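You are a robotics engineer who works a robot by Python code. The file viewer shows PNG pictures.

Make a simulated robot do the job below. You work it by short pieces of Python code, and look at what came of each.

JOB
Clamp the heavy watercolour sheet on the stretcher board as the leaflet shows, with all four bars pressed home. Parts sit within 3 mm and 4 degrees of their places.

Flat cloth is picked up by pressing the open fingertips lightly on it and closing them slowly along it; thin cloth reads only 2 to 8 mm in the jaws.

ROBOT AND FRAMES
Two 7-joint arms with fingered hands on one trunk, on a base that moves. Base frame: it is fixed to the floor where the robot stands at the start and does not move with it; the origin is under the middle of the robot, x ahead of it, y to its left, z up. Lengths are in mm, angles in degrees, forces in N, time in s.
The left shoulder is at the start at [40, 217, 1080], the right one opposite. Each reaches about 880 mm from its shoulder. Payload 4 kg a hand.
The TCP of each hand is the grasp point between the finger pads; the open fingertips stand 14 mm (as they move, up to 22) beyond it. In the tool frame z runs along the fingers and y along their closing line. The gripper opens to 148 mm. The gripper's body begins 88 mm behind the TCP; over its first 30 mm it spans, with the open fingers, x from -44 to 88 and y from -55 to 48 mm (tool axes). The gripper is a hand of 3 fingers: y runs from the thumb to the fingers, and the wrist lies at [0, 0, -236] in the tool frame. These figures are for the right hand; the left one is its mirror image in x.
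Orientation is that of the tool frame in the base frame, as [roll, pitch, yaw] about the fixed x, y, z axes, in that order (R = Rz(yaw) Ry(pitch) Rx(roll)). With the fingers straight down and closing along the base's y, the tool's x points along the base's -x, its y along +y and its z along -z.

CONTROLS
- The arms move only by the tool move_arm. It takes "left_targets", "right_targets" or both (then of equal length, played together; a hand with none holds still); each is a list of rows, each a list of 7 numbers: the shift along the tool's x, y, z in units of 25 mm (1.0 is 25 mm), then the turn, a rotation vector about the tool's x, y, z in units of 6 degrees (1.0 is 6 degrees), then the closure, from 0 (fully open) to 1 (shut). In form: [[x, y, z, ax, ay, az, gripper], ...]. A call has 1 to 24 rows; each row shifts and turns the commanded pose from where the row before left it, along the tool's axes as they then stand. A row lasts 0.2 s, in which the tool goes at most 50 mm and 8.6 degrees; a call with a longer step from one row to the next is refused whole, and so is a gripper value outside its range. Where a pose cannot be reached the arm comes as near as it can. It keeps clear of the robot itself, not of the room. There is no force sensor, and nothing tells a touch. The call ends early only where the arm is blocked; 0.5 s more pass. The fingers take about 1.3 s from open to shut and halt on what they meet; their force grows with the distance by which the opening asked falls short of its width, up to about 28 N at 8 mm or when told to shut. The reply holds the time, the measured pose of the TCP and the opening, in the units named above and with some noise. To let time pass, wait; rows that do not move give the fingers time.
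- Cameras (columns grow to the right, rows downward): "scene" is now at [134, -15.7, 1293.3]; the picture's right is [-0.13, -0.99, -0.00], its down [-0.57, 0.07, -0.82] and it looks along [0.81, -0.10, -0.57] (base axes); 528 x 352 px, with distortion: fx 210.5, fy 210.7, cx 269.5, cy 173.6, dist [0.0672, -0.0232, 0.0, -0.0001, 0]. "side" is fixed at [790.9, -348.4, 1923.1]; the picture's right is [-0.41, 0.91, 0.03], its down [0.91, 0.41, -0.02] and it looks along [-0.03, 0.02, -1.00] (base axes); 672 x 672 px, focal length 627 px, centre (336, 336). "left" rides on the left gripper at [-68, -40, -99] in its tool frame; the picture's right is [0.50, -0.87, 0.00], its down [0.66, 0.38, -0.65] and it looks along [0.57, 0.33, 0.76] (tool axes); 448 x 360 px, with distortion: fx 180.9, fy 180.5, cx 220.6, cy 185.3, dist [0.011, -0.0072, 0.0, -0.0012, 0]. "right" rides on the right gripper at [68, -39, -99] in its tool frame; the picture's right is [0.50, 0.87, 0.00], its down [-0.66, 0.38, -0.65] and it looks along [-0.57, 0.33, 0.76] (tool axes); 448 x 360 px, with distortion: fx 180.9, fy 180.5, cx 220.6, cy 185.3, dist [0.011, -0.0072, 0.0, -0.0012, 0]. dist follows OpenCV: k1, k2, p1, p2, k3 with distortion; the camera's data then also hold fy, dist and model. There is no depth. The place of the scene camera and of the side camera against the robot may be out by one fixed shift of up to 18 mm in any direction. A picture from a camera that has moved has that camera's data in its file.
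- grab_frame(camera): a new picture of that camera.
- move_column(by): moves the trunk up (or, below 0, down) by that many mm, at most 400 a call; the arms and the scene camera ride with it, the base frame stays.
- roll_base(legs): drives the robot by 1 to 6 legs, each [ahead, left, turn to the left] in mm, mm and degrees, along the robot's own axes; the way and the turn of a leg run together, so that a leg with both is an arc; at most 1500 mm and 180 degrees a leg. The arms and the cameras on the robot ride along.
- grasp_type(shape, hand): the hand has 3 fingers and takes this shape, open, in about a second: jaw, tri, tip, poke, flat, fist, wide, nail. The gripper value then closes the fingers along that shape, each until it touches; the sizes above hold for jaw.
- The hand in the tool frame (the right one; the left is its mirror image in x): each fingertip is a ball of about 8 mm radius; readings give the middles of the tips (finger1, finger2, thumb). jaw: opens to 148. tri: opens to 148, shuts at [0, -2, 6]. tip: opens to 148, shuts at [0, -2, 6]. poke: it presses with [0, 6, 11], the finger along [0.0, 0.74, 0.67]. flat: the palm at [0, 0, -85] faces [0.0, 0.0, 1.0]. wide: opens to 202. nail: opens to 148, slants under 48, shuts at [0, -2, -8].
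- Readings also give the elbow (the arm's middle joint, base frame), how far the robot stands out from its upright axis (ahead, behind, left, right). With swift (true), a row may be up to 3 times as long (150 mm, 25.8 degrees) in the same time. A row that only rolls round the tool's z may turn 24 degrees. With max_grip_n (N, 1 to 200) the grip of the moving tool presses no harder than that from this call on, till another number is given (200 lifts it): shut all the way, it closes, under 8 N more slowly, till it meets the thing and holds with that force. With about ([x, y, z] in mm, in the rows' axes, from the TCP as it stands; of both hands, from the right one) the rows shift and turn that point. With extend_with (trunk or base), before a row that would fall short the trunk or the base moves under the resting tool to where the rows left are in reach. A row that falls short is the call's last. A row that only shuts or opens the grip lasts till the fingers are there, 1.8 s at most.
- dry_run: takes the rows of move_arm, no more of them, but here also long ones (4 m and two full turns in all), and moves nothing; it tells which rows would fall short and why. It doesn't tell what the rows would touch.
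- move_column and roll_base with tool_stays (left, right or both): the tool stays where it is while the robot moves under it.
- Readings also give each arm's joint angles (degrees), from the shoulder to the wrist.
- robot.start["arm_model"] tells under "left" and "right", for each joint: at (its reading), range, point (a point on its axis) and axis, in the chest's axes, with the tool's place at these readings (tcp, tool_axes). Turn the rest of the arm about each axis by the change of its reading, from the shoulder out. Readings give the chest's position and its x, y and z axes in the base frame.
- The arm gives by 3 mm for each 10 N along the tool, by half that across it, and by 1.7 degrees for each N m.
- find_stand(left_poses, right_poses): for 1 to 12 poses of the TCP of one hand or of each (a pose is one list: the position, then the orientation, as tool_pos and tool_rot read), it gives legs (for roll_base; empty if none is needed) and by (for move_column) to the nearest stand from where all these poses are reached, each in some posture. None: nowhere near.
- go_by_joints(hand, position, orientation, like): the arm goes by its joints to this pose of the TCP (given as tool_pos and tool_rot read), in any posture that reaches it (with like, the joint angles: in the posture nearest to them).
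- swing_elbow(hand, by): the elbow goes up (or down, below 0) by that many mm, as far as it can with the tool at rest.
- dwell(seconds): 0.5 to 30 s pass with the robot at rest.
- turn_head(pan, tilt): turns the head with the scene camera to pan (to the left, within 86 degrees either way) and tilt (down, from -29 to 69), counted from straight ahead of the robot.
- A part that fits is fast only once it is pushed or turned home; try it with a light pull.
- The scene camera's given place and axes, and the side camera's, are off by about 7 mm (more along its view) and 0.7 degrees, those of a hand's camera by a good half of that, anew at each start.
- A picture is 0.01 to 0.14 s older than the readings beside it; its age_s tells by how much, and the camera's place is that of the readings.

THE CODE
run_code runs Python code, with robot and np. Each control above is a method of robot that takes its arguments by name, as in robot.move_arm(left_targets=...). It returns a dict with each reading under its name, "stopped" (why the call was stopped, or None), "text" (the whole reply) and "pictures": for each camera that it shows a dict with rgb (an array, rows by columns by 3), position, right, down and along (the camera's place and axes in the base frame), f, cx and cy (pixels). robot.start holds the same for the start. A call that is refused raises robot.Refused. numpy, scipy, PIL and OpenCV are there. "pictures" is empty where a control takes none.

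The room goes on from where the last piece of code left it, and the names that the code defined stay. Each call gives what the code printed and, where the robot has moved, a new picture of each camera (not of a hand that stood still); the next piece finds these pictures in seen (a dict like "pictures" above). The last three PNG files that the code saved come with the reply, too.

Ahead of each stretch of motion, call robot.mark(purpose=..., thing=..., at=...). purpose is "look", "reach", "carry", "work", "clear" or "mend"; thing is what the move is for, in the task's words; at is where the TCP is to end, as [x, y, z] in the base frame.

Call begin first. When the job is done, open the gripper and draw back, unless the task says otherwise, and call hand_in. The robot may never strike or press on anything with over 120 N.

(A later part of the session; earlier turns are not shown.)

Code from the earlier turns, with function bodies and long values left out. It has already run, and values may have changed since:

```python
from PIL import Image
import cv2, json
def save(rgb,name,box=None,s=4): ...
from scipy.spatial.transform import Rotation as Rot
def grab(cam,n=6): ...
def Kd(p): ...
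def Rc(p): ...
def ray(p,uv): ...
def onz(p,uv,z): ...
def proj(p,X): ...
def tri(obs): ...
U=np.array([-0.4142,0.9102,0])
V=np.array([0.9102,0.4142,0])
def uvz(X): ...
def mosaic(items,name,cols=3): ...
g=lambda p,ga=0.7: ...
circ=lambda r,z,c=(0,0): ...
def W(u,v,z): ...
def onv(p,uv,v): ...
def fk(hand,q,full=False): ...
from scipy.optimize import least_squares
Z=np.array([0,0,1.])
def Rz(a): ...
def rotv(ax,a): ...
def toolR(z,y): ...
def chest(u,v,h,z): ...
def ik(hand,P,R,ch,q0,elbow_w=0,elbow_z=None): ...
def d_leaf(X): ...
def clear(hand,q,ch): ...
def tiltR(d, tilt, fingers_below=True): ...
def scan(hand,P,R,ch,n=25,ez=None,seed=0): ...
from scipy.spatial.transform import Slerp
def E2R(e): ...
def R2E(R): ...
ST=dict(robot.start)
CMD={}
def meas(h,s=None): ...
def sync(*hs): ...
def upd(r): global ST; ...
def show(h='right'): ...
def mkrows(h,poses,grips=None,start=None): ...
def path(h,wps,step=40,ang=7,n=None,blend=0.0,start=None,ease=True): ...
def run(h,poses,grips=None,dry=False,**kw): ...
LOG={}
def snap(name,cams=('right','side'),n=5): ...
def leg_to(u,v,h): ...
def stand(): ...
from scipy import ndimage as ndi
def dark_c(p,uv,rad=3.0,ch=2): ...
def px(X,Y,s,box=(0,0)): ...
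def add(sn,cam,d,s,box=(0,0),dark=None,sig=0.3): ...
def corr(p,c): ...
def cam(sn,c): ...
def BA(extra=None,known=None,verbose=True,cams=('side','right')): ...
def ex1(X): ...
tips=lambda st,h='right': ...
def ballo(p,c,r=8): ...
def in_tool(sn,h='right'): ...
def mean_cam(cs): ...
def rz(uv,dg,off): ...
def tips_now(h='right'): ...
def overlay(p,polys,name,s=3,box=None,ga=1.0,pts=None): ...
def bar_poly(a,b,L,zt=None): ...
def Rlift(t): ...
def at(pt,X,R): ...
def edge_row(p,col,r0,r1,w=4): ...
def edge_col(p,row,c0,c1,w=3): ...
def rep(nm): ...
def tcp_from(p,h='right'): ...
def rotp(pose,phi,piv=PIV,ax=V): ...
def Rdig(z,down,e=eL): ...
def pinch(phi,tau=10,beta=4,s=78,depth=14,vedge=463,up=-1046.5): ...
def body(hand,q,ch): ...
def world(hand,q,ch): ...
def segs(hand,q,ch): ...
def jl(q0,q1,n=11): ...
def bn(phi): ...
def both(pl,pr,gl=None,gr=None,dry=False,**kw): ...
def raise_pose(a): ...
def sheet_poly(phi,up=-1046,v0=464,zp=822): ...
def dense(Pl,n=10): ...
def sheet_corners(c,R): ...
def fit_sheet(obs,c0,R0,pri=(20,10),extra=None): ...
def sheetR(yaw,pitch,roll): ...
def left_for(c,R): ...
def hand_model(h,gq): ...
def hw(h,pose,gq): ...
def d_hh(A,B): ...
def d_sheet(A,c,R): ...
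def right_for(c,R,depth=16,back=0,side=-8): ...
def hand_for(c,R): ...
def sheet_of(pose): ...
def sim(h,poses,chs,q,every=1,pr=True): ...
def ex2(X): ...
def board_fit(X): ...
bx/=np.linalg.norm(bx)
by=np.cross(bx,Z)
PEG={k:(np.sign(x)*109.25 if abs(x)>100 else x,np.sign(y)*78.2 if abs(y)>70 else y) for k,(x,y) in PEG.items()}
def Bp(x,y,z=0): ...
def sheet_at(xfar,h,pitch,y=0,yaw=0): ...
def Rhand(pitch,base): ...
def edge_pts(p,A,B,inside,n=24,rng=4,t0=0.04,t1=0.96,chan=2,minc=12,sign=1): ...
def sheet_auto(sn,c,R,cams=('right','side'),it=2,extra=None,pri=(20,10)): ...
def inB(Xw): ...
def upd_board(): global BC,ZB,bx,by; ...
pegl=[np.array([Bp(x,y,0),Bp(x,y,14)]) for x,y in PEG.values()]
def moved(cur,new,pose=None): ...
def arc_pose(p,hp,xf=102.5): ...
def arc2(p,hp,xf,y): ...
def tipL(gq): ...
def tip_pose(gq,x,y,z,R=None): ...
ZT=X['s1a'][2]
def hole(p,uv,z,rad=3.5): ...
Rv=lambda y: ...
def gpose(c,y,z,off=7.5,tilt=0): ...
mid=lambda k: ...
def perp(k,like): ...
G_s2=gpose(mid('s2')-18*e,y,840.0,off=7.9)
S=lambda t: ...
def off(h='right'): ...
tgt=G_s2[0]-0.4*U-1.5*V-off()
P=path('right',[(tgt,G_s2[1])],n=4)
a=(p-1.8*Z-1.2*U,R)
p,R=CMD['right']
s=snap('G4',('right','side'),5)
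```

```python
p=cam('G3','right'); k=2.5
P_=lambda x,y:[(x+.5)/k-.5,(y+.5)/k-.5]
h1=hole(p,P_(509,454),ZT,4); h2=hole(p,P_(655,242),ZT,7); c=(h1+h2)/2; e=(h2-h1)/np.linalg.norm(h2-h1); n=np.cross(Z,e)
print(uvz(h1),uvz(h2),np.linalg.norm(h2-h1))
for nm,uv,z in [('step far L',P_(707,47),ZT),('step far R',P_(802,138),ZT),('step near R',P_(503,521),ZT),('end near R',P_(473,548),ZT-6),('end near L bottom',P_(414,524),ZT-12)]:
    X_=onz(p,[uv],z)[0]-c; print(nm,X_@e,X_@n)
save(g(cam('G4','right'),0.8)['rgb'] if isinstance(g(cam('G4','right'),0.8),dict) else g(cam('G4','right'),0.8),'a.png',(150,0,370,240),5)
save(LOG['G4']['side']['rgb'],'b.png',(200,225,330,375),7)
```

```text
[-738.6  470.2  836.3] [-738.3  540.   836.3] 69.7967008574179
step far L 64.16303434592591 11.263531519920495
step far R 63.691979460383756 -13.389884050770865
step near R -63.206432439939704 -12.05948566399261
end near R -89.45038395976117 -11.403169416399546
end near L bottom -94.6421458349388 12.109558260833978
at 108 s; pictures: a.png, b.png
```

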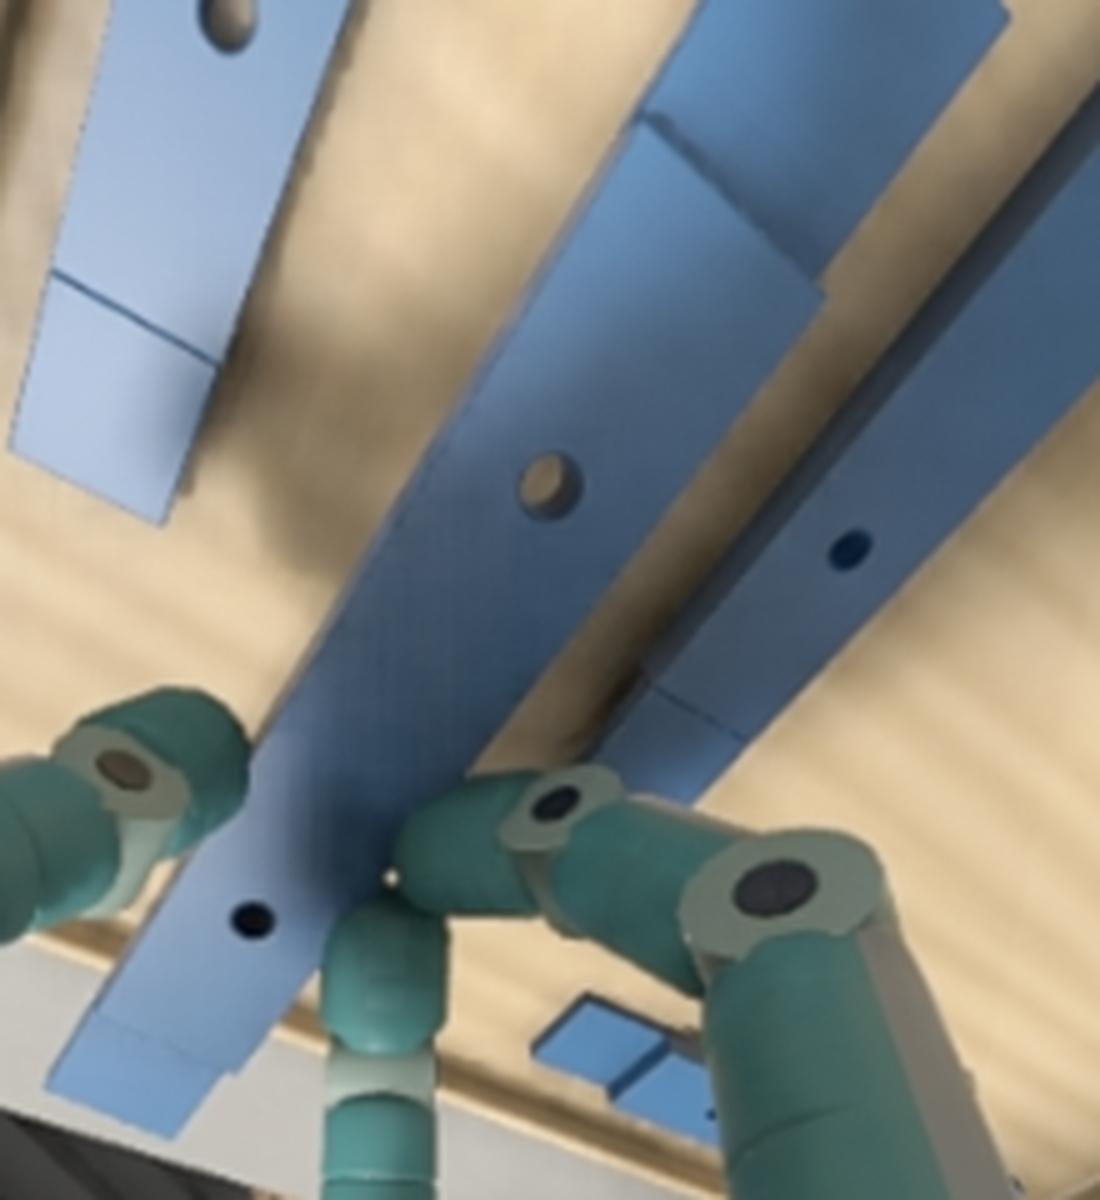

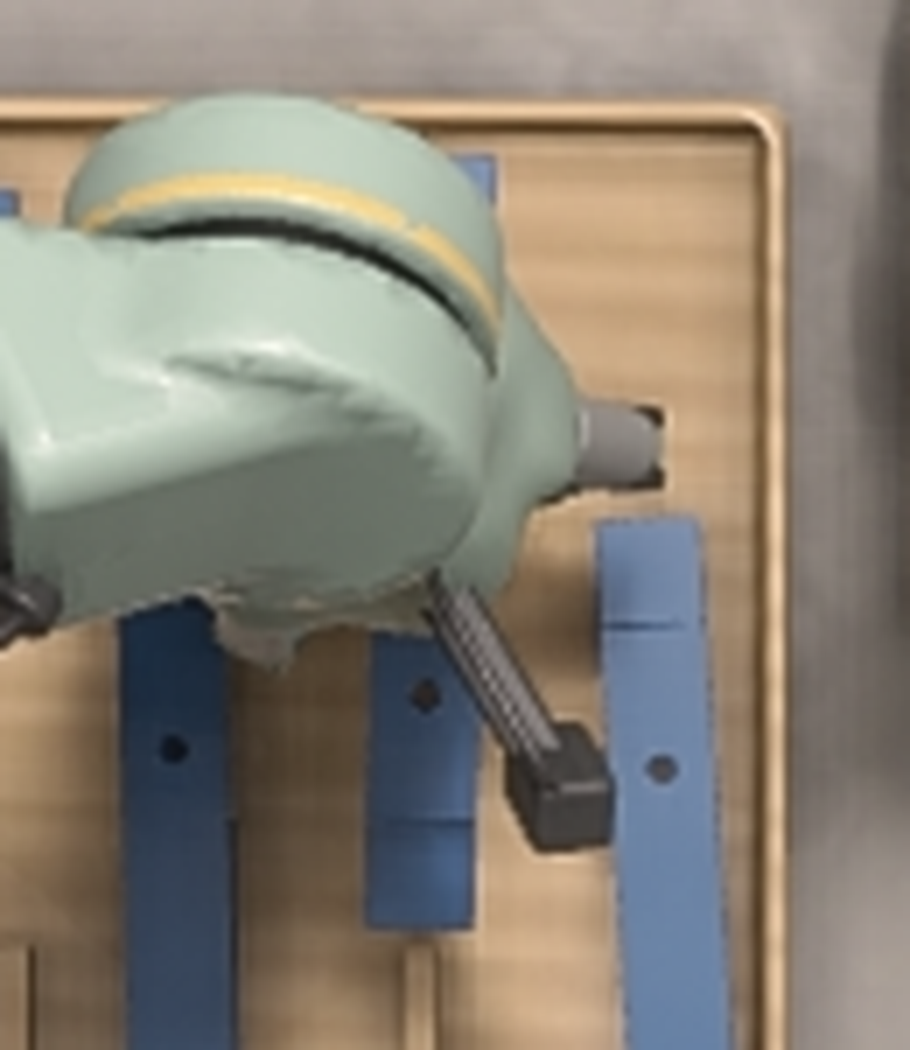

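```python
def zp(x,y,box,s): return np.array([box[0]+(x+.5)/s-.5, box[1]+(y+.5)/s-.5])
def SB(st=63.8,en=91.0,hw_=12.8,lap=6.0): 
    return {'hF':(35,0,0),'hN':(-35,0,0),'sFL':(st,hw_,0),'sFR':(st,-hw_,0),'sNL':(-st,hw_,0),'sNR':(-st,-hw_,0),
            'eFL':(en,hw_,-lap),'eFR':(en,-hw_,-lap),'eNL':(-en,hw_,-lap),'eNR':(-en,-hw_,-lap)}
def fitbar(obs,init,model=SB,free=None,x0=None):
    """obs: list of (cam, name, uv, weight); returns bar pose (top centre, axes)"""
    def un(x): return init[0]+x[:3],init[1]@Rot.from_rotvec(np.radians(x[3:6])).as_matrix()
    def f(x):
        c,R=un(x); M=model(*x[6:]) if x0 is not None else model()
        e=[w*(proj(p,c+R@np.array(M[k],float))[0]-uv) for p,k,uv,w in obs]
        if x0 is not None: e.append(0.3*(x[6:]-x0))
        return np.concatenate(e)
    s=least_squares(f,np.r_[np.zeros(6),x0 if x0 is not None else []])
    cov=np.linalg.inv(s.jac.T@s.jac)*0.3**2
    return un(s.x),s,np.sqrt(np.diag(cov))
pr=cam('G4','right'); ps=cam('G4','side'); b1=(150,0); b2=(200,225)
obs=[(pr,k,zp(*v,b1,5),1) for k,v in dict(hF=(550,486),hN=(253,920),sFL=(644,116),sFR=(826,295),eFR=(1010,16),sNL=(97,1010),sNR=(238,1073),eNL=(46,1088),eNR=(174,1139)).items()]
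obs+=[(ps,k,zp(*v,b2,7),0.7) for k,v in dict(hF=(426,695),eFR=(366,928),eFL=(474,930),eNL=(495,157)).items()]
init=(W(-739,505,890),np.stack([V,U,Z],1))
for ob,x0 in ((obs,np.array([63.8,91,12.8,6])),(obs[:9],np.array([63.8,91,12.8,6])),(obs,None),(obs[:9],None)):
    (c,R),s_,sd=fitbar(ob,init,x0=x0)
    T=meas('right'); print(uvz(c),s_.x[3:].round(2),'sd',sd.round(2),'rms',np.sqrt(np.mean(s_.fun**2)).round(2),'in tool',T[1].T@(c-T[0]))
print(s_.fun.round(1))
```

```text
[-740.2  503.5  888.7] [-2.7  6.  -1.9 64.2 90.4 12.8  5.8] sd [0.1 0.2 0.4 0.7 0.2 0.1 0.2 0.3 0.1 0.4] rms 0.21 in tool [18.  -6.5  5.1]
[-740.2  503.5  888.7] [-2.8  6.  -1.9 64.2 90.4 12.8  5.7] sd [0.1 0.2 0.5 0.7 0.2 0.1 0.2 0.5 0.1 0.4] rms 0.18 in tool [18.  -6.5  5.1]
[-740.3  503.8  888.4] [-2.4  6.5 -2.1] sd [0.1 0.1 0.1 0.6 0.1 0.1] rms 0.45 in tool [18.3 -6.4  5.4]
[-740.3  503.8  888.4] [-2.5  6.5 -2.1] sd [0.1 0.1 0.1 0.6 0.1 0.1] rms 0.5 in tool [18.3 -6.4  5.4]
[ 0.6 -0.6  0.5 -0.5 -0.4  1.  -0.4  0.5  0.4 -0.8  0.1  0.   0.2 -0.4 -0.7  0.3 -0.3  0.3]
at 108 s; pictures: none, as the robot has not moved
```

```python
SB0=lambda: SB(64.2,90.4,12.8,5.8)
(c,R),s_,sd=fitbar(obs,init,model=SB0)
T=meas('right'); BH=(T[1].T@(c-T[0]),T[1].T@R)   # bar in the tool frame
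print('tips in bar frame',(tips(ST)-c)@R)
def hand_for(c,R,bh=None):
    bh=bh or BH; Rt=R@bh[1].T; return (np.array(c)-Rt@bh[0],Rt)
RB=lambda x: np.stack([x,np.cross(Z,x),Z],1)
w1=hand_for(W(-695,635,945),rotv(Z,9)@RB(V))
P=path('right',[(CMD['right'][0]+22*Z+25*V,Slerp([0,1],Rot.from_matrix([CMD['right'][1],w1[1]]))(0.25).as_matrix()),w1],step=38,blend=20)
ch=(np.array(ST['chest position']),Rz(ST['robot x, y, heading'][2]))
q=sim('right',P,ch,np.array(ST['right_joint angles']),every=2)
ch2=chest(-430,12,45,1279)
Q=ch2[1]@ch[1].T; w2=(ch2[0]+Q@(w1[0]-ch[0]),Q@w1[1]); print('after ride',uvz(w2[0]),clear('right',q,ch2))
hL=hand_for(Bp(109.25,0,12+14+14),RB(by))
P2=path('right',[(hL[0]+35*Z-50*U,hL[1]),hL],start=w2,blend=30)
q2=sim('right',P2,ch2,q,every=2); sim('right',[(hL[0]-28*Z,hL[1])],ch2,q2)
```

```text
tips in bar frame [[-10.9 -17.3   1.3]
 [-26.  -16.8  -0.4]
 [-19.1  20.2  -2.8]]
   [  87.4   84.7 -119.8  131.1 -135.7   78.3  -10.2] 0.0 {'up': 361, 'fore': 139, 'hand': 128, 'wall': 274, 'elbow': [-1002.0, 527.0, 1263.0]}
   [  92.    84.2 -116.7  122.8 -130.1   80.1  -25. ] 0.0 {'up': 360, 'fore': 152, 'hand': 131, 'wall': 225, 'elbow': [-997.0, 530.0, 1269.0]}
   [  94.4   81.4 -115.1  113.5 -125.7   79.7  -35.9] 0.0 {'up': 354, 'fore': 172, 'hand': 149, 'wall': 181, 'elbow': [-980.0, 538.0, 1274.0]}
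   [  94.8   80.8 -114.9  111.8 -124.9   79.5  -37.8] 0.0 {'up': 353, 'fore': 177, 'hand': 153, 'wall': 174, 'elbow': [-977.0, 540.0, 1275.0]}
after ride [-486.1  616.6  948.4] {'up': 210, 'fore': 147, 'hand': 121, 'wall': 177, 'elbow': [-746.0, 504.0, 1276.0]}
   [  94.    77.6 -114.6  110.7 -124.7   78.9  -34.9] 0.0 {'up': 204, 'fore': 146, 'hand': 122, 'wall': 176, 'elbow': [-728.0, 515.0, 1276.0]}
   [  91.    65.9 -112.7  105.  -123.6   78.   -26.9] 0.0 {'up': 187, 'fore': 142, 'hand': 123, 'wall': 174, 'elbow': [-659.0, 543.0, 1273.0]}
   [  88.5   54.5 -110.6   96.2 -121.7   77.9  -22.7] 0.0 {'up': 180, 'fore': 139, 'hand': 125, 'wall': 172, 'elbow': [-587.0, 556.0, 1265.0]}
   [  86.    43.1 -108.6   84.2 -119.2   78.1  -22. ] 0.0 {'up': 170, 'fore': 135, 'hand': 126, 'wall': 169, 'elbow': [-515.0, 555.0, 1252.0]}
   [  81.9   33.5 -107.2   70.9 -117.1   76.3  -24.3] 0.0 {'up': 148, 'fore': 122, 'hand': 123, 'wall': 169, 'elbow': [-457.0, 541.0, 1228.0]}
   [  81.1   31.7 -107.    68.2 -116.7   75.9  -25.1] 0.0 {'up': 143, 'fore': 118, 'hand': 122, 'wall': 169, 'elbow': [-446.0, 537.0, 1222.0]}
   [  77.9   30.3 -106.6   64.8 -116.7   73.2  -25.3] 0.0 {'up': 125, 'fore': 103, 'hand': 120, 'wall': 169, 'elbow': [-440.0, 531.0, 1204.0]}
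at 108 s; pictures: none, as the robot has not moved
```

```python
r=run('right',P); show('right')
s=snap('G5',('right','side'),5)
def barlines(c,R,M=None):
    M=M or SB0(); f=lambda *k:dense(np.array([c+R@np.array(M[x],float) for x in k]))
    th=np.linspace(0,2*np.pi,17); circ=lambda k:np.array([c+R@(np.array(M[k])+3.5*np.array([np.cos(t),np.sin(t),0])) for t in th])
    return [f('sFL','sFR','sNR','sNL','sFL'),f('eFL','eFR'),f('eNL','eNR'),circ('hF'),circ('hN')]
def bar_now(bh=None):
    bh=bh or BH; T=meas('right'); return T[0]+T[1]@bh[0],T[1]@bh[1]
overlay(cam('G5','right'),barlines(*bar_now()),'a.png',s=5,box=(150,0,370,240))
```

```text
t 110.4 right uvz [-702.7  616.9  948.5] err uvz [ 2.5 -1.4  0.6] rot err [-0.1  0.1  0.2] w 29.7 
  tips [[8.6, 9.2, 3.0], [-10.4, 8.2, 1.8], [0.7, -28.4, 5.8]] 
  q [93.1, 81.3, -112.1, 113.2, -126.4, 81.0, -36.9] elbow [-977.7  538.8 1273.6] chest z 1278.5
at 110 s; pictures: scene, right, side, a.png
```

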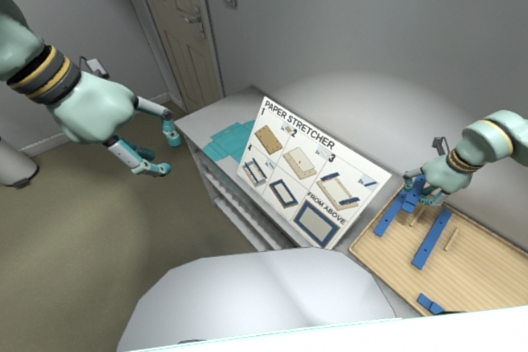

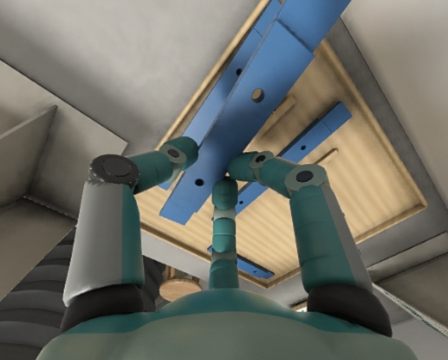

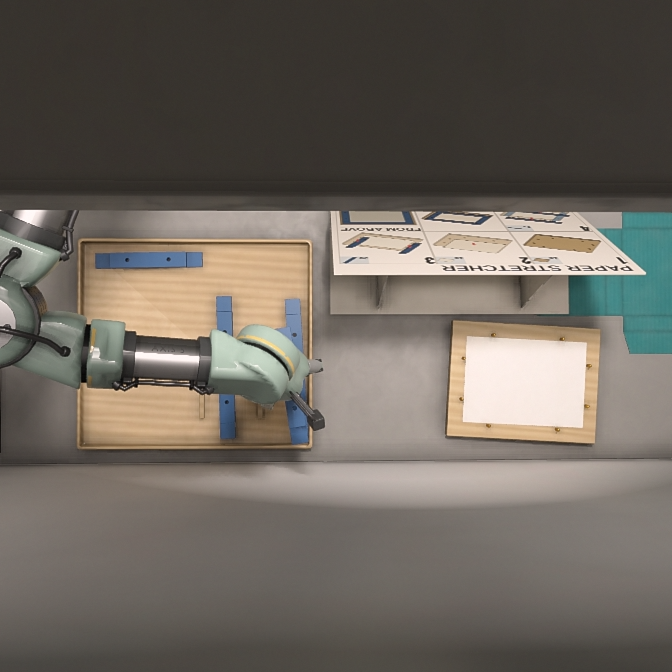

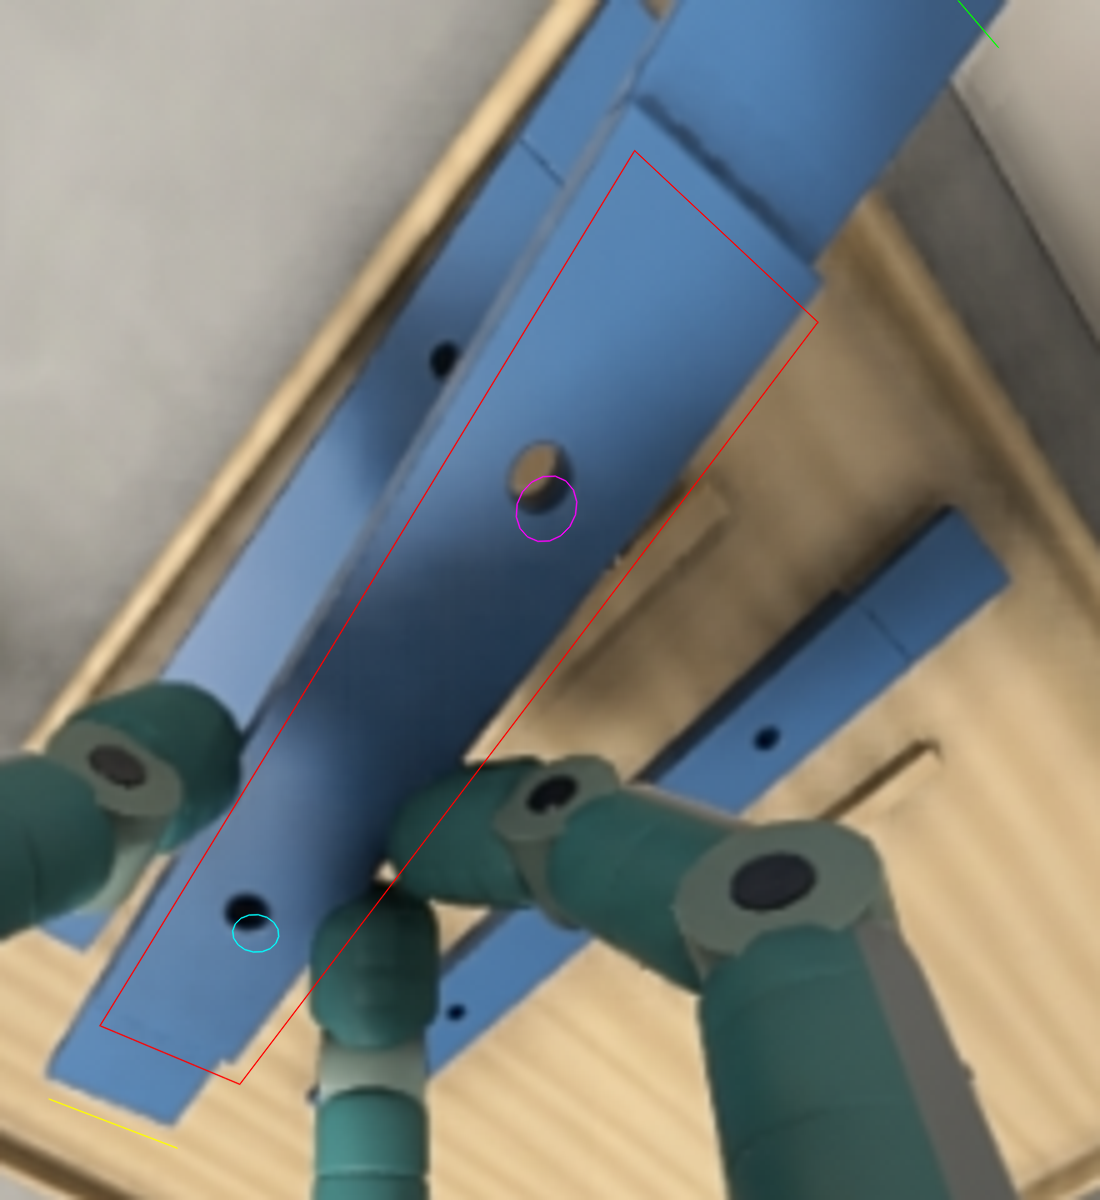

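```python
for sn in ('G1','G2','G3','G4','G5'):
    T=tcp_from(LOG[sn]['right'],'right'); M=meas('right',LOG[sn]['st']); C=LOG[sn]['cmd']['right']
    print(sn,uvz(T[0]-M[0]),uvz(T[0]-C[0]),np.degrees(Rot.from_matrix(M[1].T@T[1]).as_rotvec()))
obs5=[(cam('G5','right'),k,zp(*v,b1,5),1) for k,v in dict(hF=(541,478),hN=(247,912),sFL=(636,98),sFR=(821,276),sNR=(236,1062),eNL=(47,1076),eNR=(174,1126)).items()]
for sn,ob in (('G4',obs[:9]),('G5',obs5)):
    T=tcp_from(LOG[sn]['right'],'right')
    (c,R),s_,sd=fitbar(ob,(T[0]+T[1]@BH[0],T[1]@BH[1]),model=SB0)
    print(sn,uvz(c),'in tool',T[1].T@(c-T[0]),s_.x[3:].round(2),np.sqrt(np.mean(s_.fun**2)).round(2))
```

```text
G1 [1.3 0.5 0.8] [ 3.  -0.   0.4] [ 0.1 -0.1  0. ]
G2 [ 0.   1.2 -1. ] [ 3.8  0.2 -0.3] [-0.1 -0.2  0.1]
G3 [-1.   0.9 -0.6] [5.1 0.5 1.5] [-0.1  0.1 -0. ]
G4 [-0.2 -0.6 -0.2] [3.3 0.  0. ] [ 0.   0.1 -0.1]
G5 [ 1.2  1.4 -0.2] [ 3.7 -0.   0.4] [-0.1  0.1  0.1]
G4 [-740.2  503.5  888.7] in tool [18.6 -6.7  5. ] [-0.2  0.2 -0.1] 0.2
G5 [-689.8  635.6  945.7] in tool [18.8 -8.1  4.9] [ 1.2 -1.5  0.5] 0.31
at 110 s; pictures: none, as the robot has not moved
```

```python
T=tcp_from(LOG['G5']['right']); BH=(T[1].T@(c-T[0]),T[1].T@R)
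leg=leg_to(-430,10,45); print(leg)
old=(np.array(ST['robot x, y, heading'],float))
r=upd(robot.roll_base(legs=[leg])); print(stand()); sync()
s=snap('G6',('right','side'),8)
T=tcp_from(s['right']); print(uvz(T[0])); show('right')
def Tn(sn): return tcp_from(LOG[sn]['right'])
def bar_in(sn,bh=None):
    bh=bh or BH; T=Tn(sn); return T[0]+T[1]@bh[0],T[1]@bh[1]
overlay(cam('G6','right'),barlines(*bar_in('G6')),'a.png',s=5,box=(150,0,370,240))
```

```text
[225.15185476228083, 198.05445170279148, -7.231388006670059]
[-425.8   10.2   45.3]
[-482.   616.5  948.4]
t 113.3 right uvz [-483.   614.1  948. ] err uvz [0. 0. 0.] rot err [0. 0. 0.] w 29.6 
  tips [[8.6, 9.2, 3.0], [-11.2, 8.1, 2.1], [0.7, -28.4, 5.8]] 
  q [93.0, 81.3, -112.1, 113.1, -126.3, 80.9, -36.9] elbow [-747.1  505.5 1273.6] chest z 1278.4
at 113 s; pictures: scene, right, left, side, a.png
```

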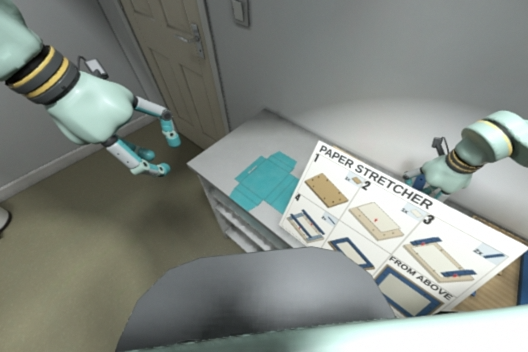

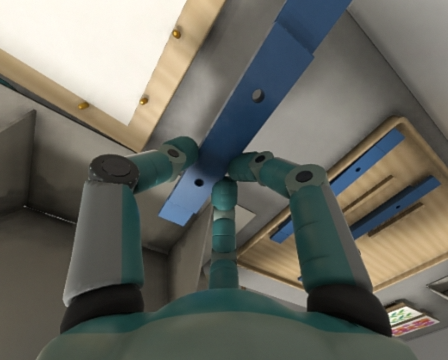

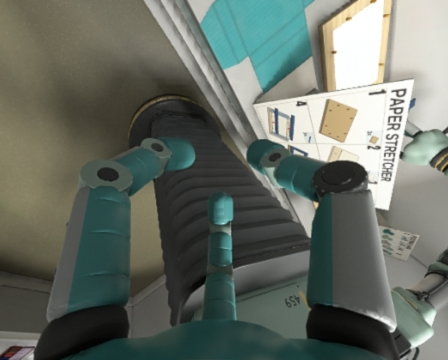

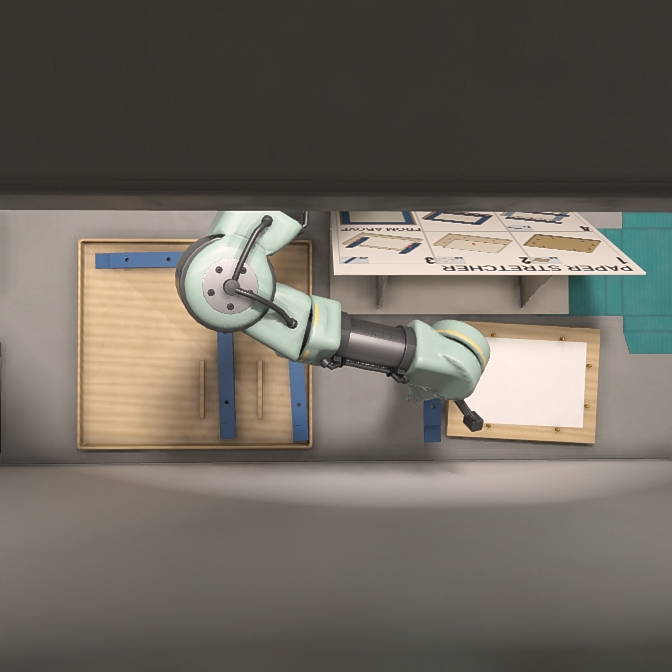

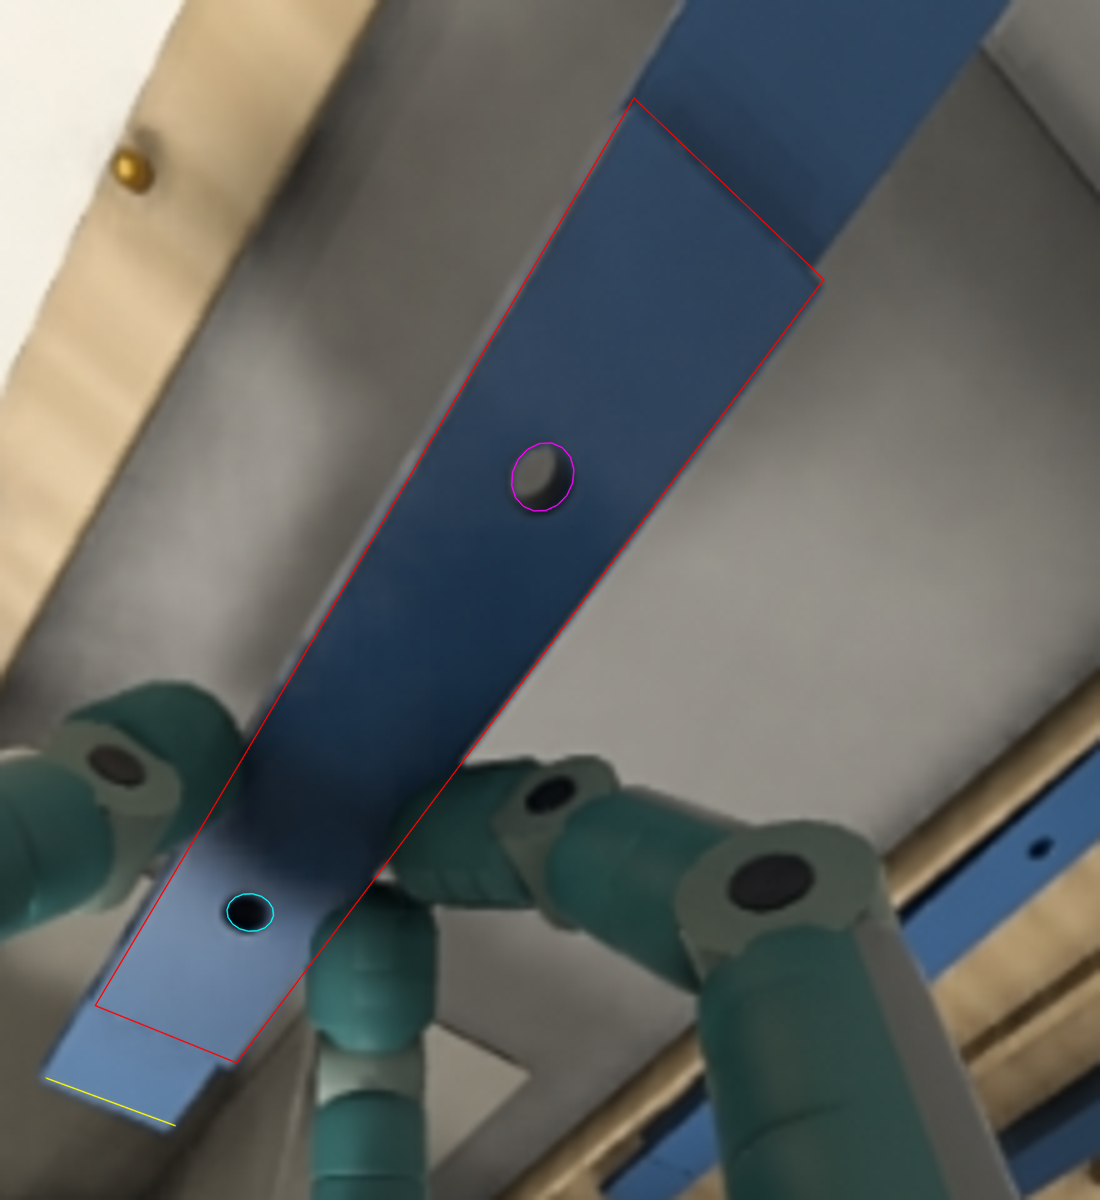

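```python
CMD['right']=Tn('G6')
hL=hand_for(Bp(109.25-26,0,38),RB(by))
P=path('right',[(hL[0]+38*Z-70*U,hL[1]),hL],step=42,blend=40)
ch=(np.array(ST['chest position']),Rz(ST['robot x, y, heading'][2]))
q=sim('right',P,ch,np.array(ST['right_joint angles']),every=3)
r=run('right',P); show('right')
s=snap('G7',('right','side'),8)
p=cam('G7','right')
overlay(p,barlines(*bar_in('G7'))+pegl,'a.png',s=2.6)
print(inB(bar_in('G7')[0]))
```

```text
[  91.8   77.6 -112.   110.6 -125.4   79.9  -34.6] 0.0 {'up': 200, 'fore': 145, 'hand': 121, 'wall': 177, 'elbow': [-724.0, 515.0, 1273.0]}
   [  87.8   59.5 -109.3   99.2 -122.6   79.8  -24.9] 0.0 {'up': 179, 'fore': 141, 'hand': 126, 'wall': 170, 'elbow': [-615.0, 552.0, 1263.0]}
   [  82.9   42.  -106.7   80.5 -118.9   78.9  -23.9] 0.0 {'up': 157, 'fore': 131, 'hand': 127, 'wall': 165, 'elbow': [-505.0, 552.0, 1236.0]}
   [  80.5   36.  -105.9   72.5 -117.7   77.8  -25.4] 0.0 {'up': 143, 'fore': 121, 'hand': 126, 'wall': 165, 'elbow': [-469.0, 543.0, 1222.0]}
t 116.5 right uvz [-212.5  620.4  879.5] err uvz [ 2.  -2.8 -0.1] rot err [-0.2  0.1 -0.1] w 29.6 
  tips [[8.6, 9.2, 3.0], [-11.2, 8.1, 2.1], [0.7, -28.4, 5.8]] 
  q [80.7, 36.7, -105.1, 74.7, -119.5, 78.8, -24.2] elbow [-473.6  545.5 1220.2] chest z 1278.6
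[84.5 -1.8 38.1]
at 116 s; pictures: scene, right, side, a.png
```

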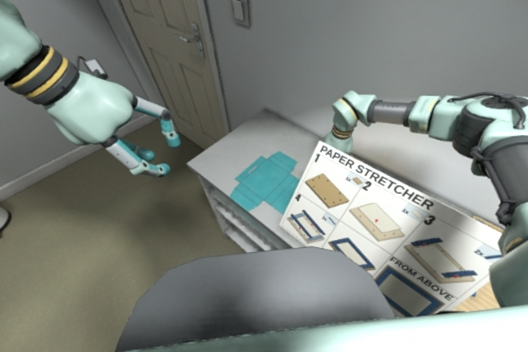

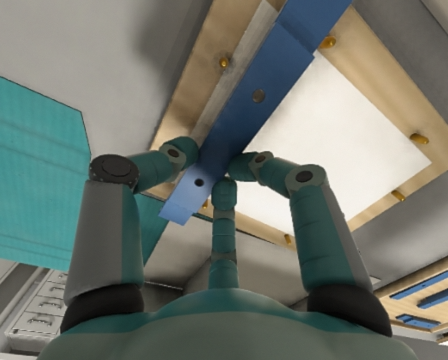

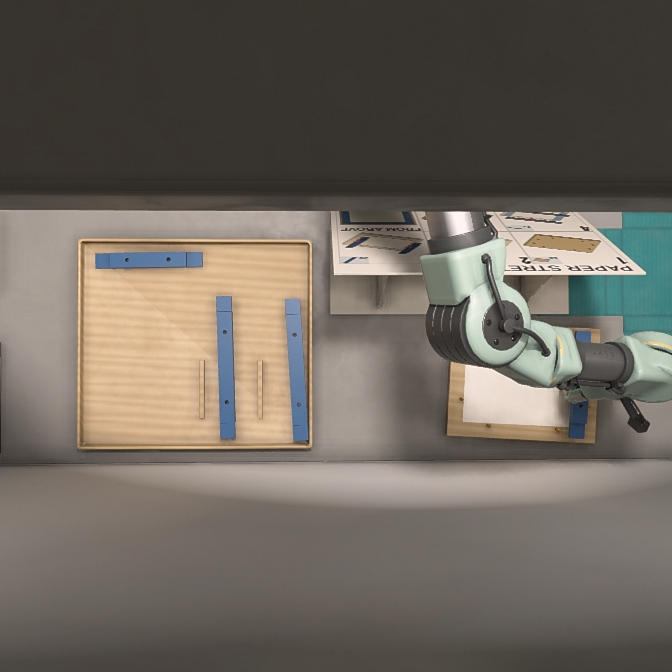

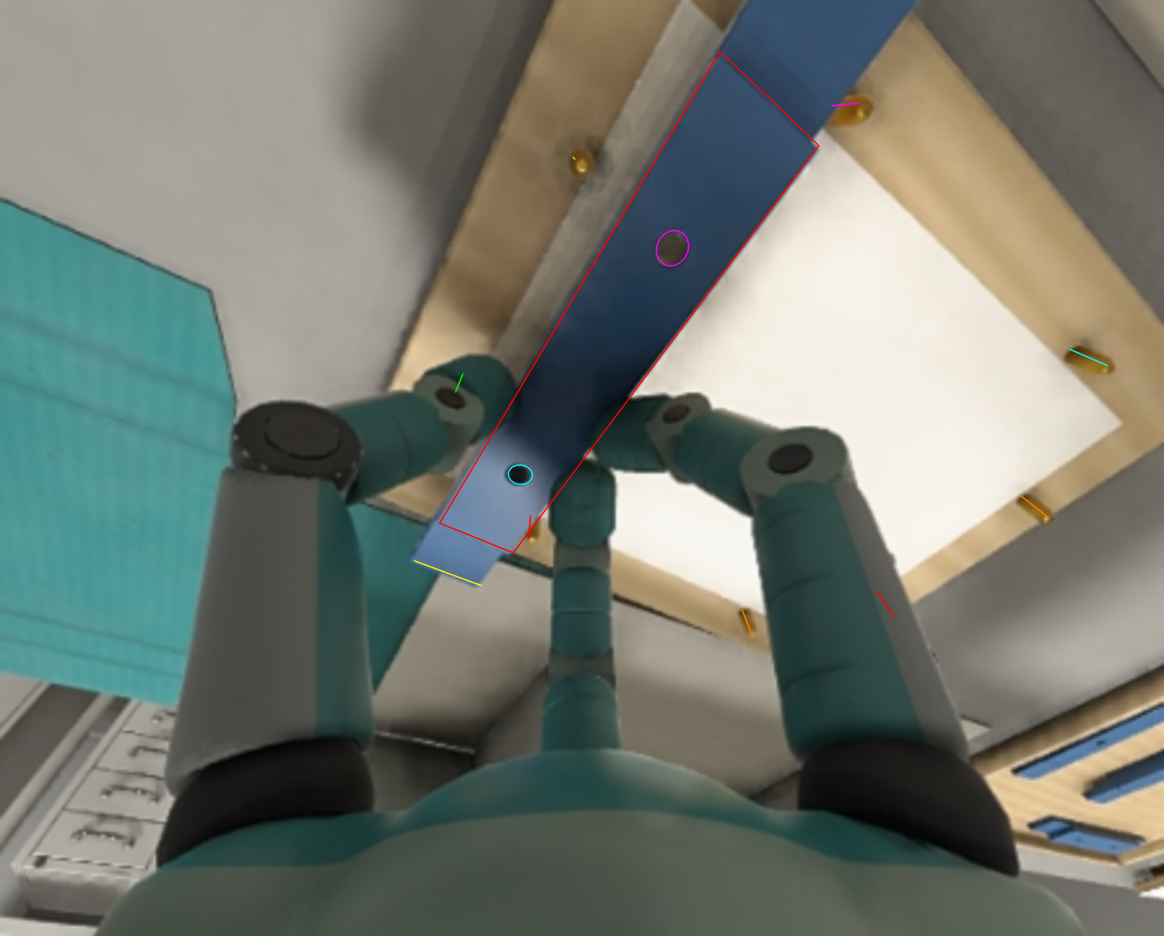

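```python
def gold(rgb): return (rgb[...,0]-rgb[...,2])/(rgb[...,0]+rgb[...,2]+10)
def peg_c(p,uv,rad):
    G=gold(p['rgb']); c=np.array(uv,float)
    for it in range(4):
        gx,gy=np.meshgrid(np.arange(-rad,rad+.01,.5),np.arange(-rad,rad+.01,.5)); m=np.hypot(gx,gy)<=rad
        v=ndi.map_coordinates(G,[c[1]+gy,c[0]+gx],order=1); hi=np.percentile(v[m],98); bg=np.percentile(v[m],45)
        w=ndi.binary_fill_holes((v>bg+0.45*(hi-bg))&m).astype(float); c=c+[(w*gx).sum()/w.sum(),(w*gy).sum()/w.sum()]
    return c
def pegmodel_c(p,B,k,hh=14):
    th=np.linspace(0,2*np.pi,24,endpoint=False); pts=[]
    for z,r_ in [(0,3),(hh-3,3),(hh-1.5,2.6),(hh-.5,1.66),(hh,0.2)]:
        pts+=[[PEG[k][0]+r_*np.cos(t),PEG[k][1]+r_*np.sin(t),z] for t in th]
    uv=proj(p,B[0]+np.array(pts)@B[1].T); hull=cv2.convexHull(uv.astype(np.float32)); m=cv2.moments(hull)
    return np.array([m['m10']/m['m00'],m['m01']/m['m00']]),hull[:,0]
B0=(Bp(0,0,0),np.stack([bx,by,Z],1)); print(np.linalg.det(B0[1]))
p=cam('G7','right')
tiles=[]
for k in PEG:
    c0,hull=pegmodel_c(p,B0,k); c1=peg_c(p,c0,9); print(k,c0,c1-c0)
    x0,y0=int(c0[0])-16,int(c0[1])-16
    im=Image.fromarray(p['rgb'].astype(np.uint8)).crop((x0,y0,x0+32,y0+32)).resize((288,288),Image.BICUBIC)
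    from PIL import ImageDraw
    d=ImageDraw.Draw(im); hh_=(hull+(c1-c0)-[x0,y0]+.5)*9; d.polygon([tuple(x) for x in hh_],outline='red'); d.text((4,4),k,fill='cyan'); tiles.append(np.array(im))
Image.fromarray(np.vstack([np.hstack(tiles[:4]),np.hstack(tiles[4:])])).save('a.png')
```

```text
-1.0000000000000002
pN1 [286.3 237.6] [1.  1.3]
pN2 [203.4 201.5] [1.8 3.4]
pL1 [176.8 146.2] [-4.2  6.5]
pL2 [220.9  60.8] [2.2 1.4]
pF2 [324.3  40.4] [3.6 1.6]
pF1 [416.9 136.9] [1.7 1.2]
pR2 [396.3 193.8] [1.5 0.9]
pR1 [339.7 231.2] [15.4 -8.8]
at 116 s; pictures: a.png
```

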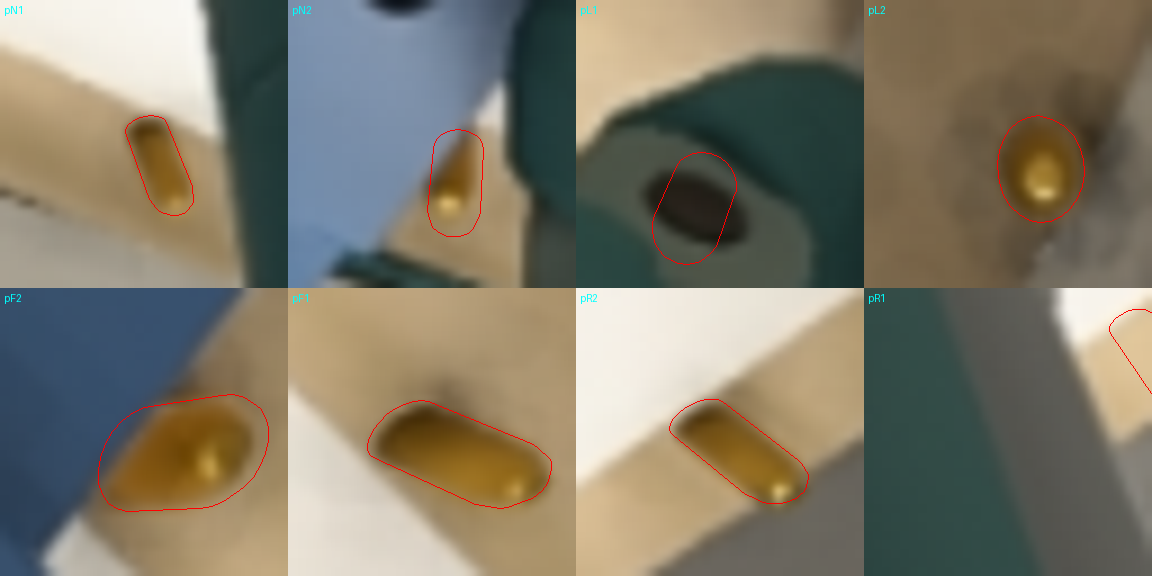

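```python
def fitboard(p,names,B=None,edges=(),pri=(1.5,0.4),pr=True,rad=9):
    B=B or B0; cs={k:peg_c(p,pegmodel_c(p,B,k,13.5)[0],rad) for k in names}
    def un(x): return B[0]+x[0]*bx+x[1]*by+x[2]*Z, Rot.from_rotvec(np.radians(x[3]*bx+x[4]*by+x[5]*Z)).as_matrix()@B[1]
    def f(x):
        b=un(x); e=[(pegmodel_c64(p,b,k)-cs[k])/0.3 for k in names]
        return np.concatenate(e+[[x[2]/pri[0]],x[3:5]/0.25,[x[5]/pri[1]]])
    s=least_squares(f,np.zeros(6),diff_step=None,x_scale=1.0); 
    if pr: print('board shift',s.x.round(2),'res',(s.fun[:-4]*0.3).round(2))
    return un(s.x)
def pegmodel_c64(p,B,k): return proj(p,B[0]+B[1]@np.array([PEG[k][0],PEG[k][1],6.3]))[0]
for k in ('pN1','pL2','pF1','pR2'): print(k,(pegmodel_c(p,B0,k,13.5)[0]-pegmodel_c64(p,B0,k)).round(2))
B7=fitboard(p,['pN1','pL2','pF1','pR2'])
Bq=lambda B,x,y,z: B[0]+B[1]@np.array([x,y,z],float)
def boardlines(B): return [dense(np.array([Bq(B,130*a,100*b,0) for a,b in[(1,1),(1,-1),(-1,-1),(-1,1),(1,1)]]))]+[np.array([Bq(B,*PEG[k],0),Bq(B,*PEG[k],13.5)]) for k in PEG]
overlay(p,boardlines(B7)+barlines(*bar_in('G7')),'a.png',s=4,box=(130,0,448,260))
save(p['rgb'],'b.png',(150,0,370,240),5)
```

```text
pN1 [-0.1 -0.2]
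pL2 [0.1 0.1]
pF1 [-0.2 -0.1]
pR2 [-0.1 -0.1]
board shift [-1.6  0.1  0.9  0.1 -0.   0. ] res [ 0.2 -0.2 -0.1 -0.   0.   0.  -0.1  0.1]
at 116 s; pictures: a.png, b.png
```

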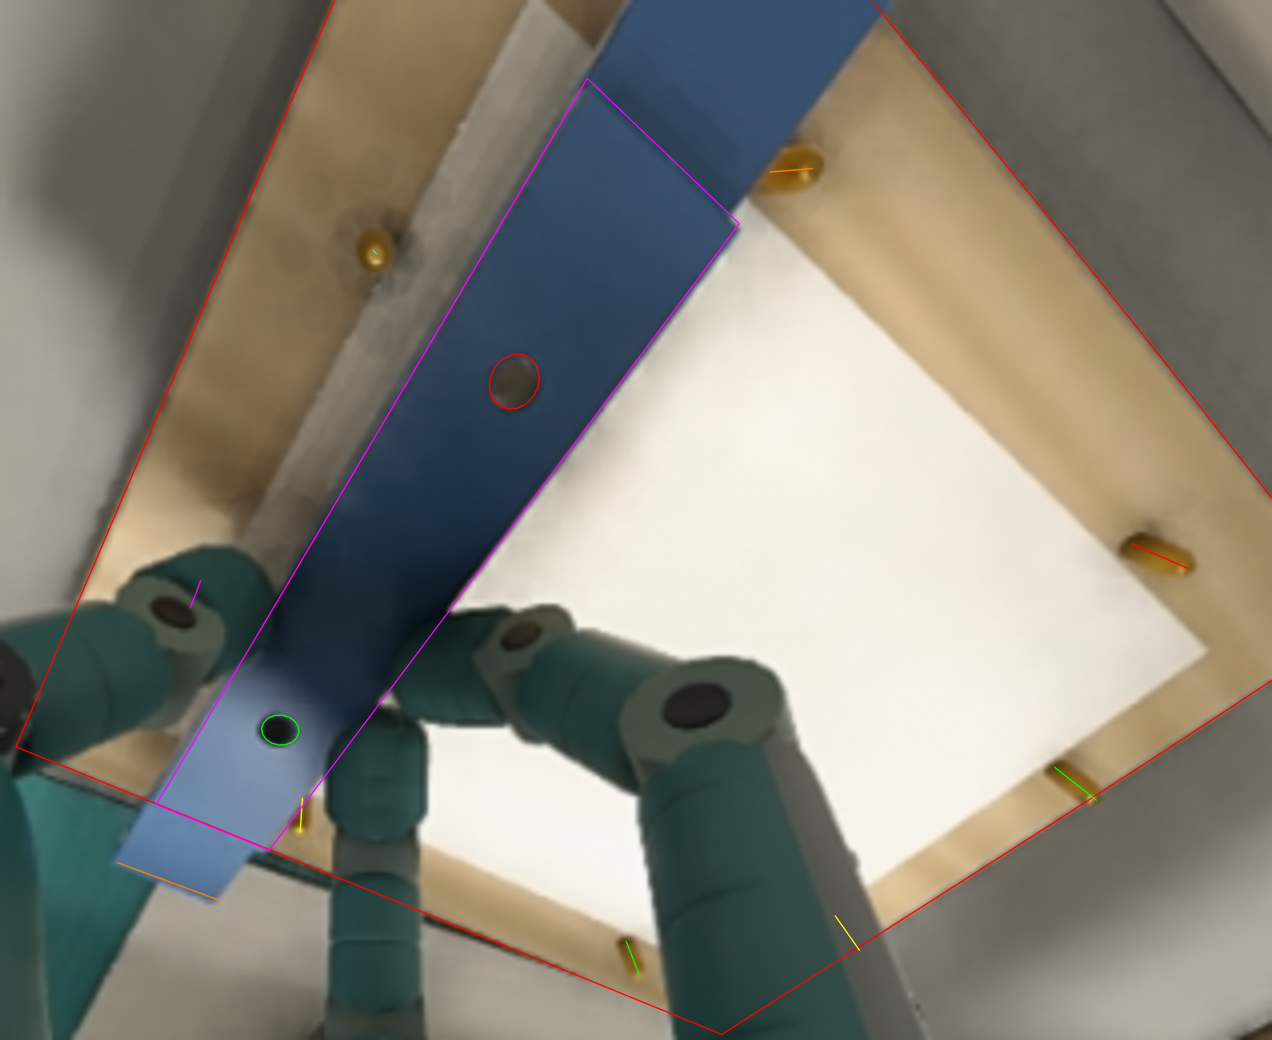

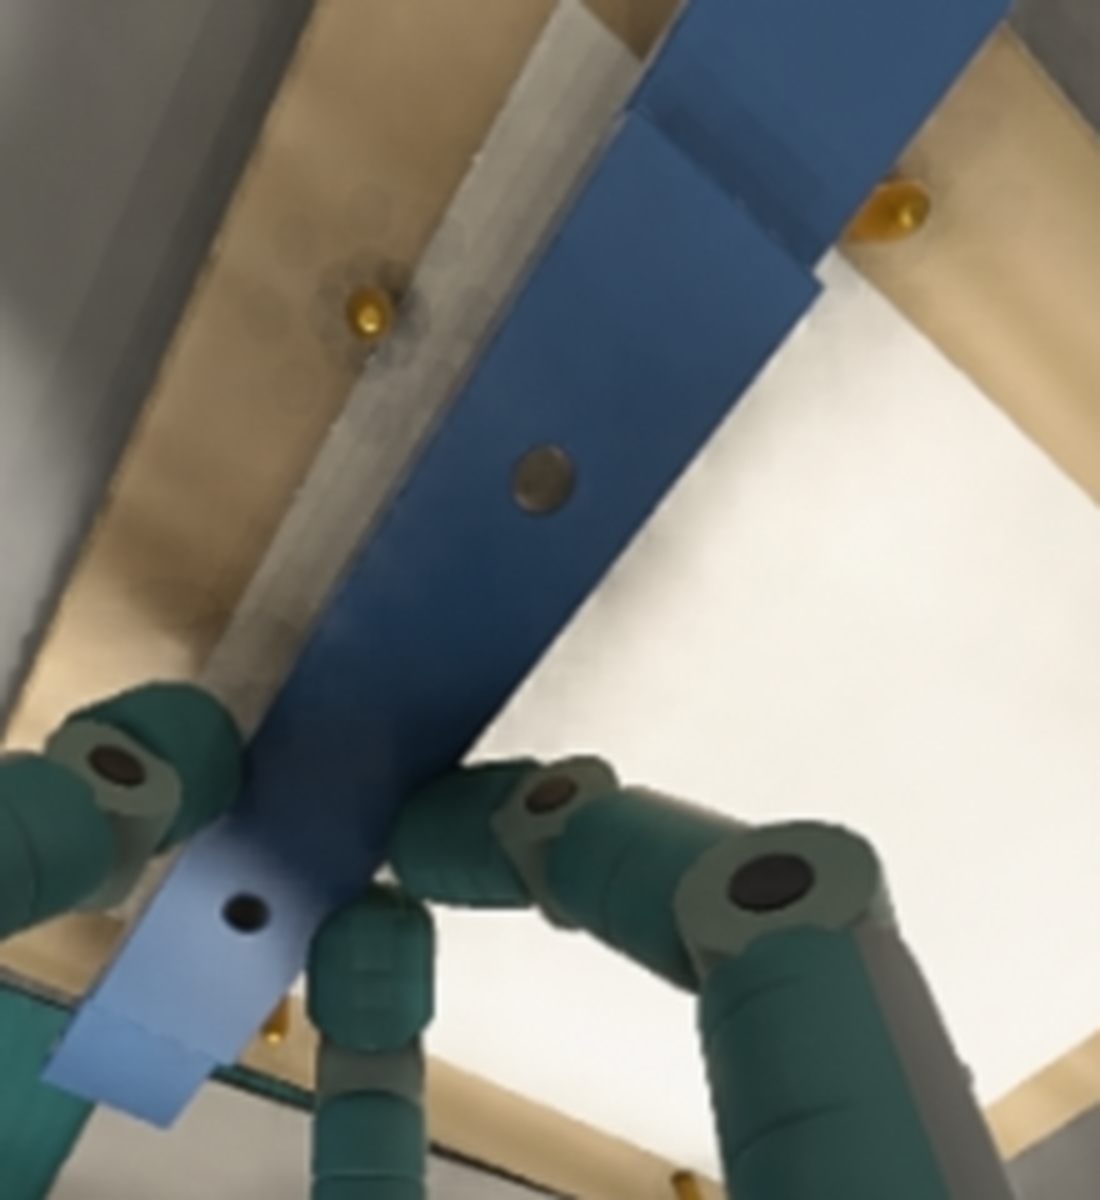

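```python
def refit(sn,d,model=None,box=(150,0),s=5):
    global BH
    T=Tn(sn); p=cam(sn,'right'); ob=[(p,k,zp(*v,box,s),1) for k,v in d.items()]
    (c,R),s_,sd=fitbar(ob,bar_in(sn),model=model or SB0); BH=(T[1].T@(c-T[0]),T[1].T@R)
    print('bar change',s_.x.round(2),'rms',np.sqrt(np.mean(s_.fun**2)).round(2),'in tool',BH[0]); return c,R
cur=refit('G7',dict(hF=(544,480),hN=(245,913),sFL=(635,108),sFR=(824,287),sNL=(91,1003),sNR=(232,1066),eNL=(43,1077),eNR=(168,1129)))
inb=lambda B,X: np.linalg.solve(B[1],np.array(X)-B[0])
def goal(B,x,y,z,ax):   # bar pose on the fitted board; ax = bar's own x axis in board coordinates
    ex=B[1]@np.array(ax,float); ez=B[1][:,2]; return Bq(B,x,y,z),np.stack([ex,np.cross(ez,ex),ez],1)
def report(B,cur,hs=35): print('holes (bottom) on the board',[inb(B,cur[0]+cur[1]@[s*hs,0,-12]).round(2).tolist() for s in(-1,1)],'bar up',np.linalg.solve(B[1],cur[1][:,2]).round(3))
report(B7,cur)
a=moved(cur,goal(B7,109.25,0,28,(0,1,0)))
P=path('right',[(a[0]+3*Z-5*bx,a[1]),a],n=4)
r=run('right',P); show('right')
s=snap('G8',('right',),8); p=cam('G8','right')
overlay(p,boardlines(B7)+barlines(*bar_in('G8')),'a.png',s=4,box=(130,0,448,260))
report(B7,bar_in('G8'))
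```

```text
bar change [-0.2 -0.2 -0.3 -2.5  0.6 -0.6] rms 0.18 in tool [18.6 -8.   5.2]
holes (bottom) on the board [[85.63, -37.3, 25.17], [85.08, 32.7, 24.73]] bar up [0. 0. 1.]
t 117.7 right uvz [-191.   624.5  868.8] err uvz [ 0.5 -2.4 -1.3] rot err [-0.1 -0.  -0.2] w 29.6 
  tips [[8.6, 9.2, 3.0], [-11.2, 8.1, 2.1], [0.7, -28.4, 5.8]] 
  q [78.8, 34.5, -103.4, 70.7, -119.0, 75.5, -24.7] elbow [-462.3  538.7 1211. ] chest z 1278.6
holes (bottom) on the board [[107.69, -34.12, 15.77], [107.61, 35.88, 15.56]] bar up [-0.  0.  1.]
at 118 s; pictures: scene, right, side, a.png
```

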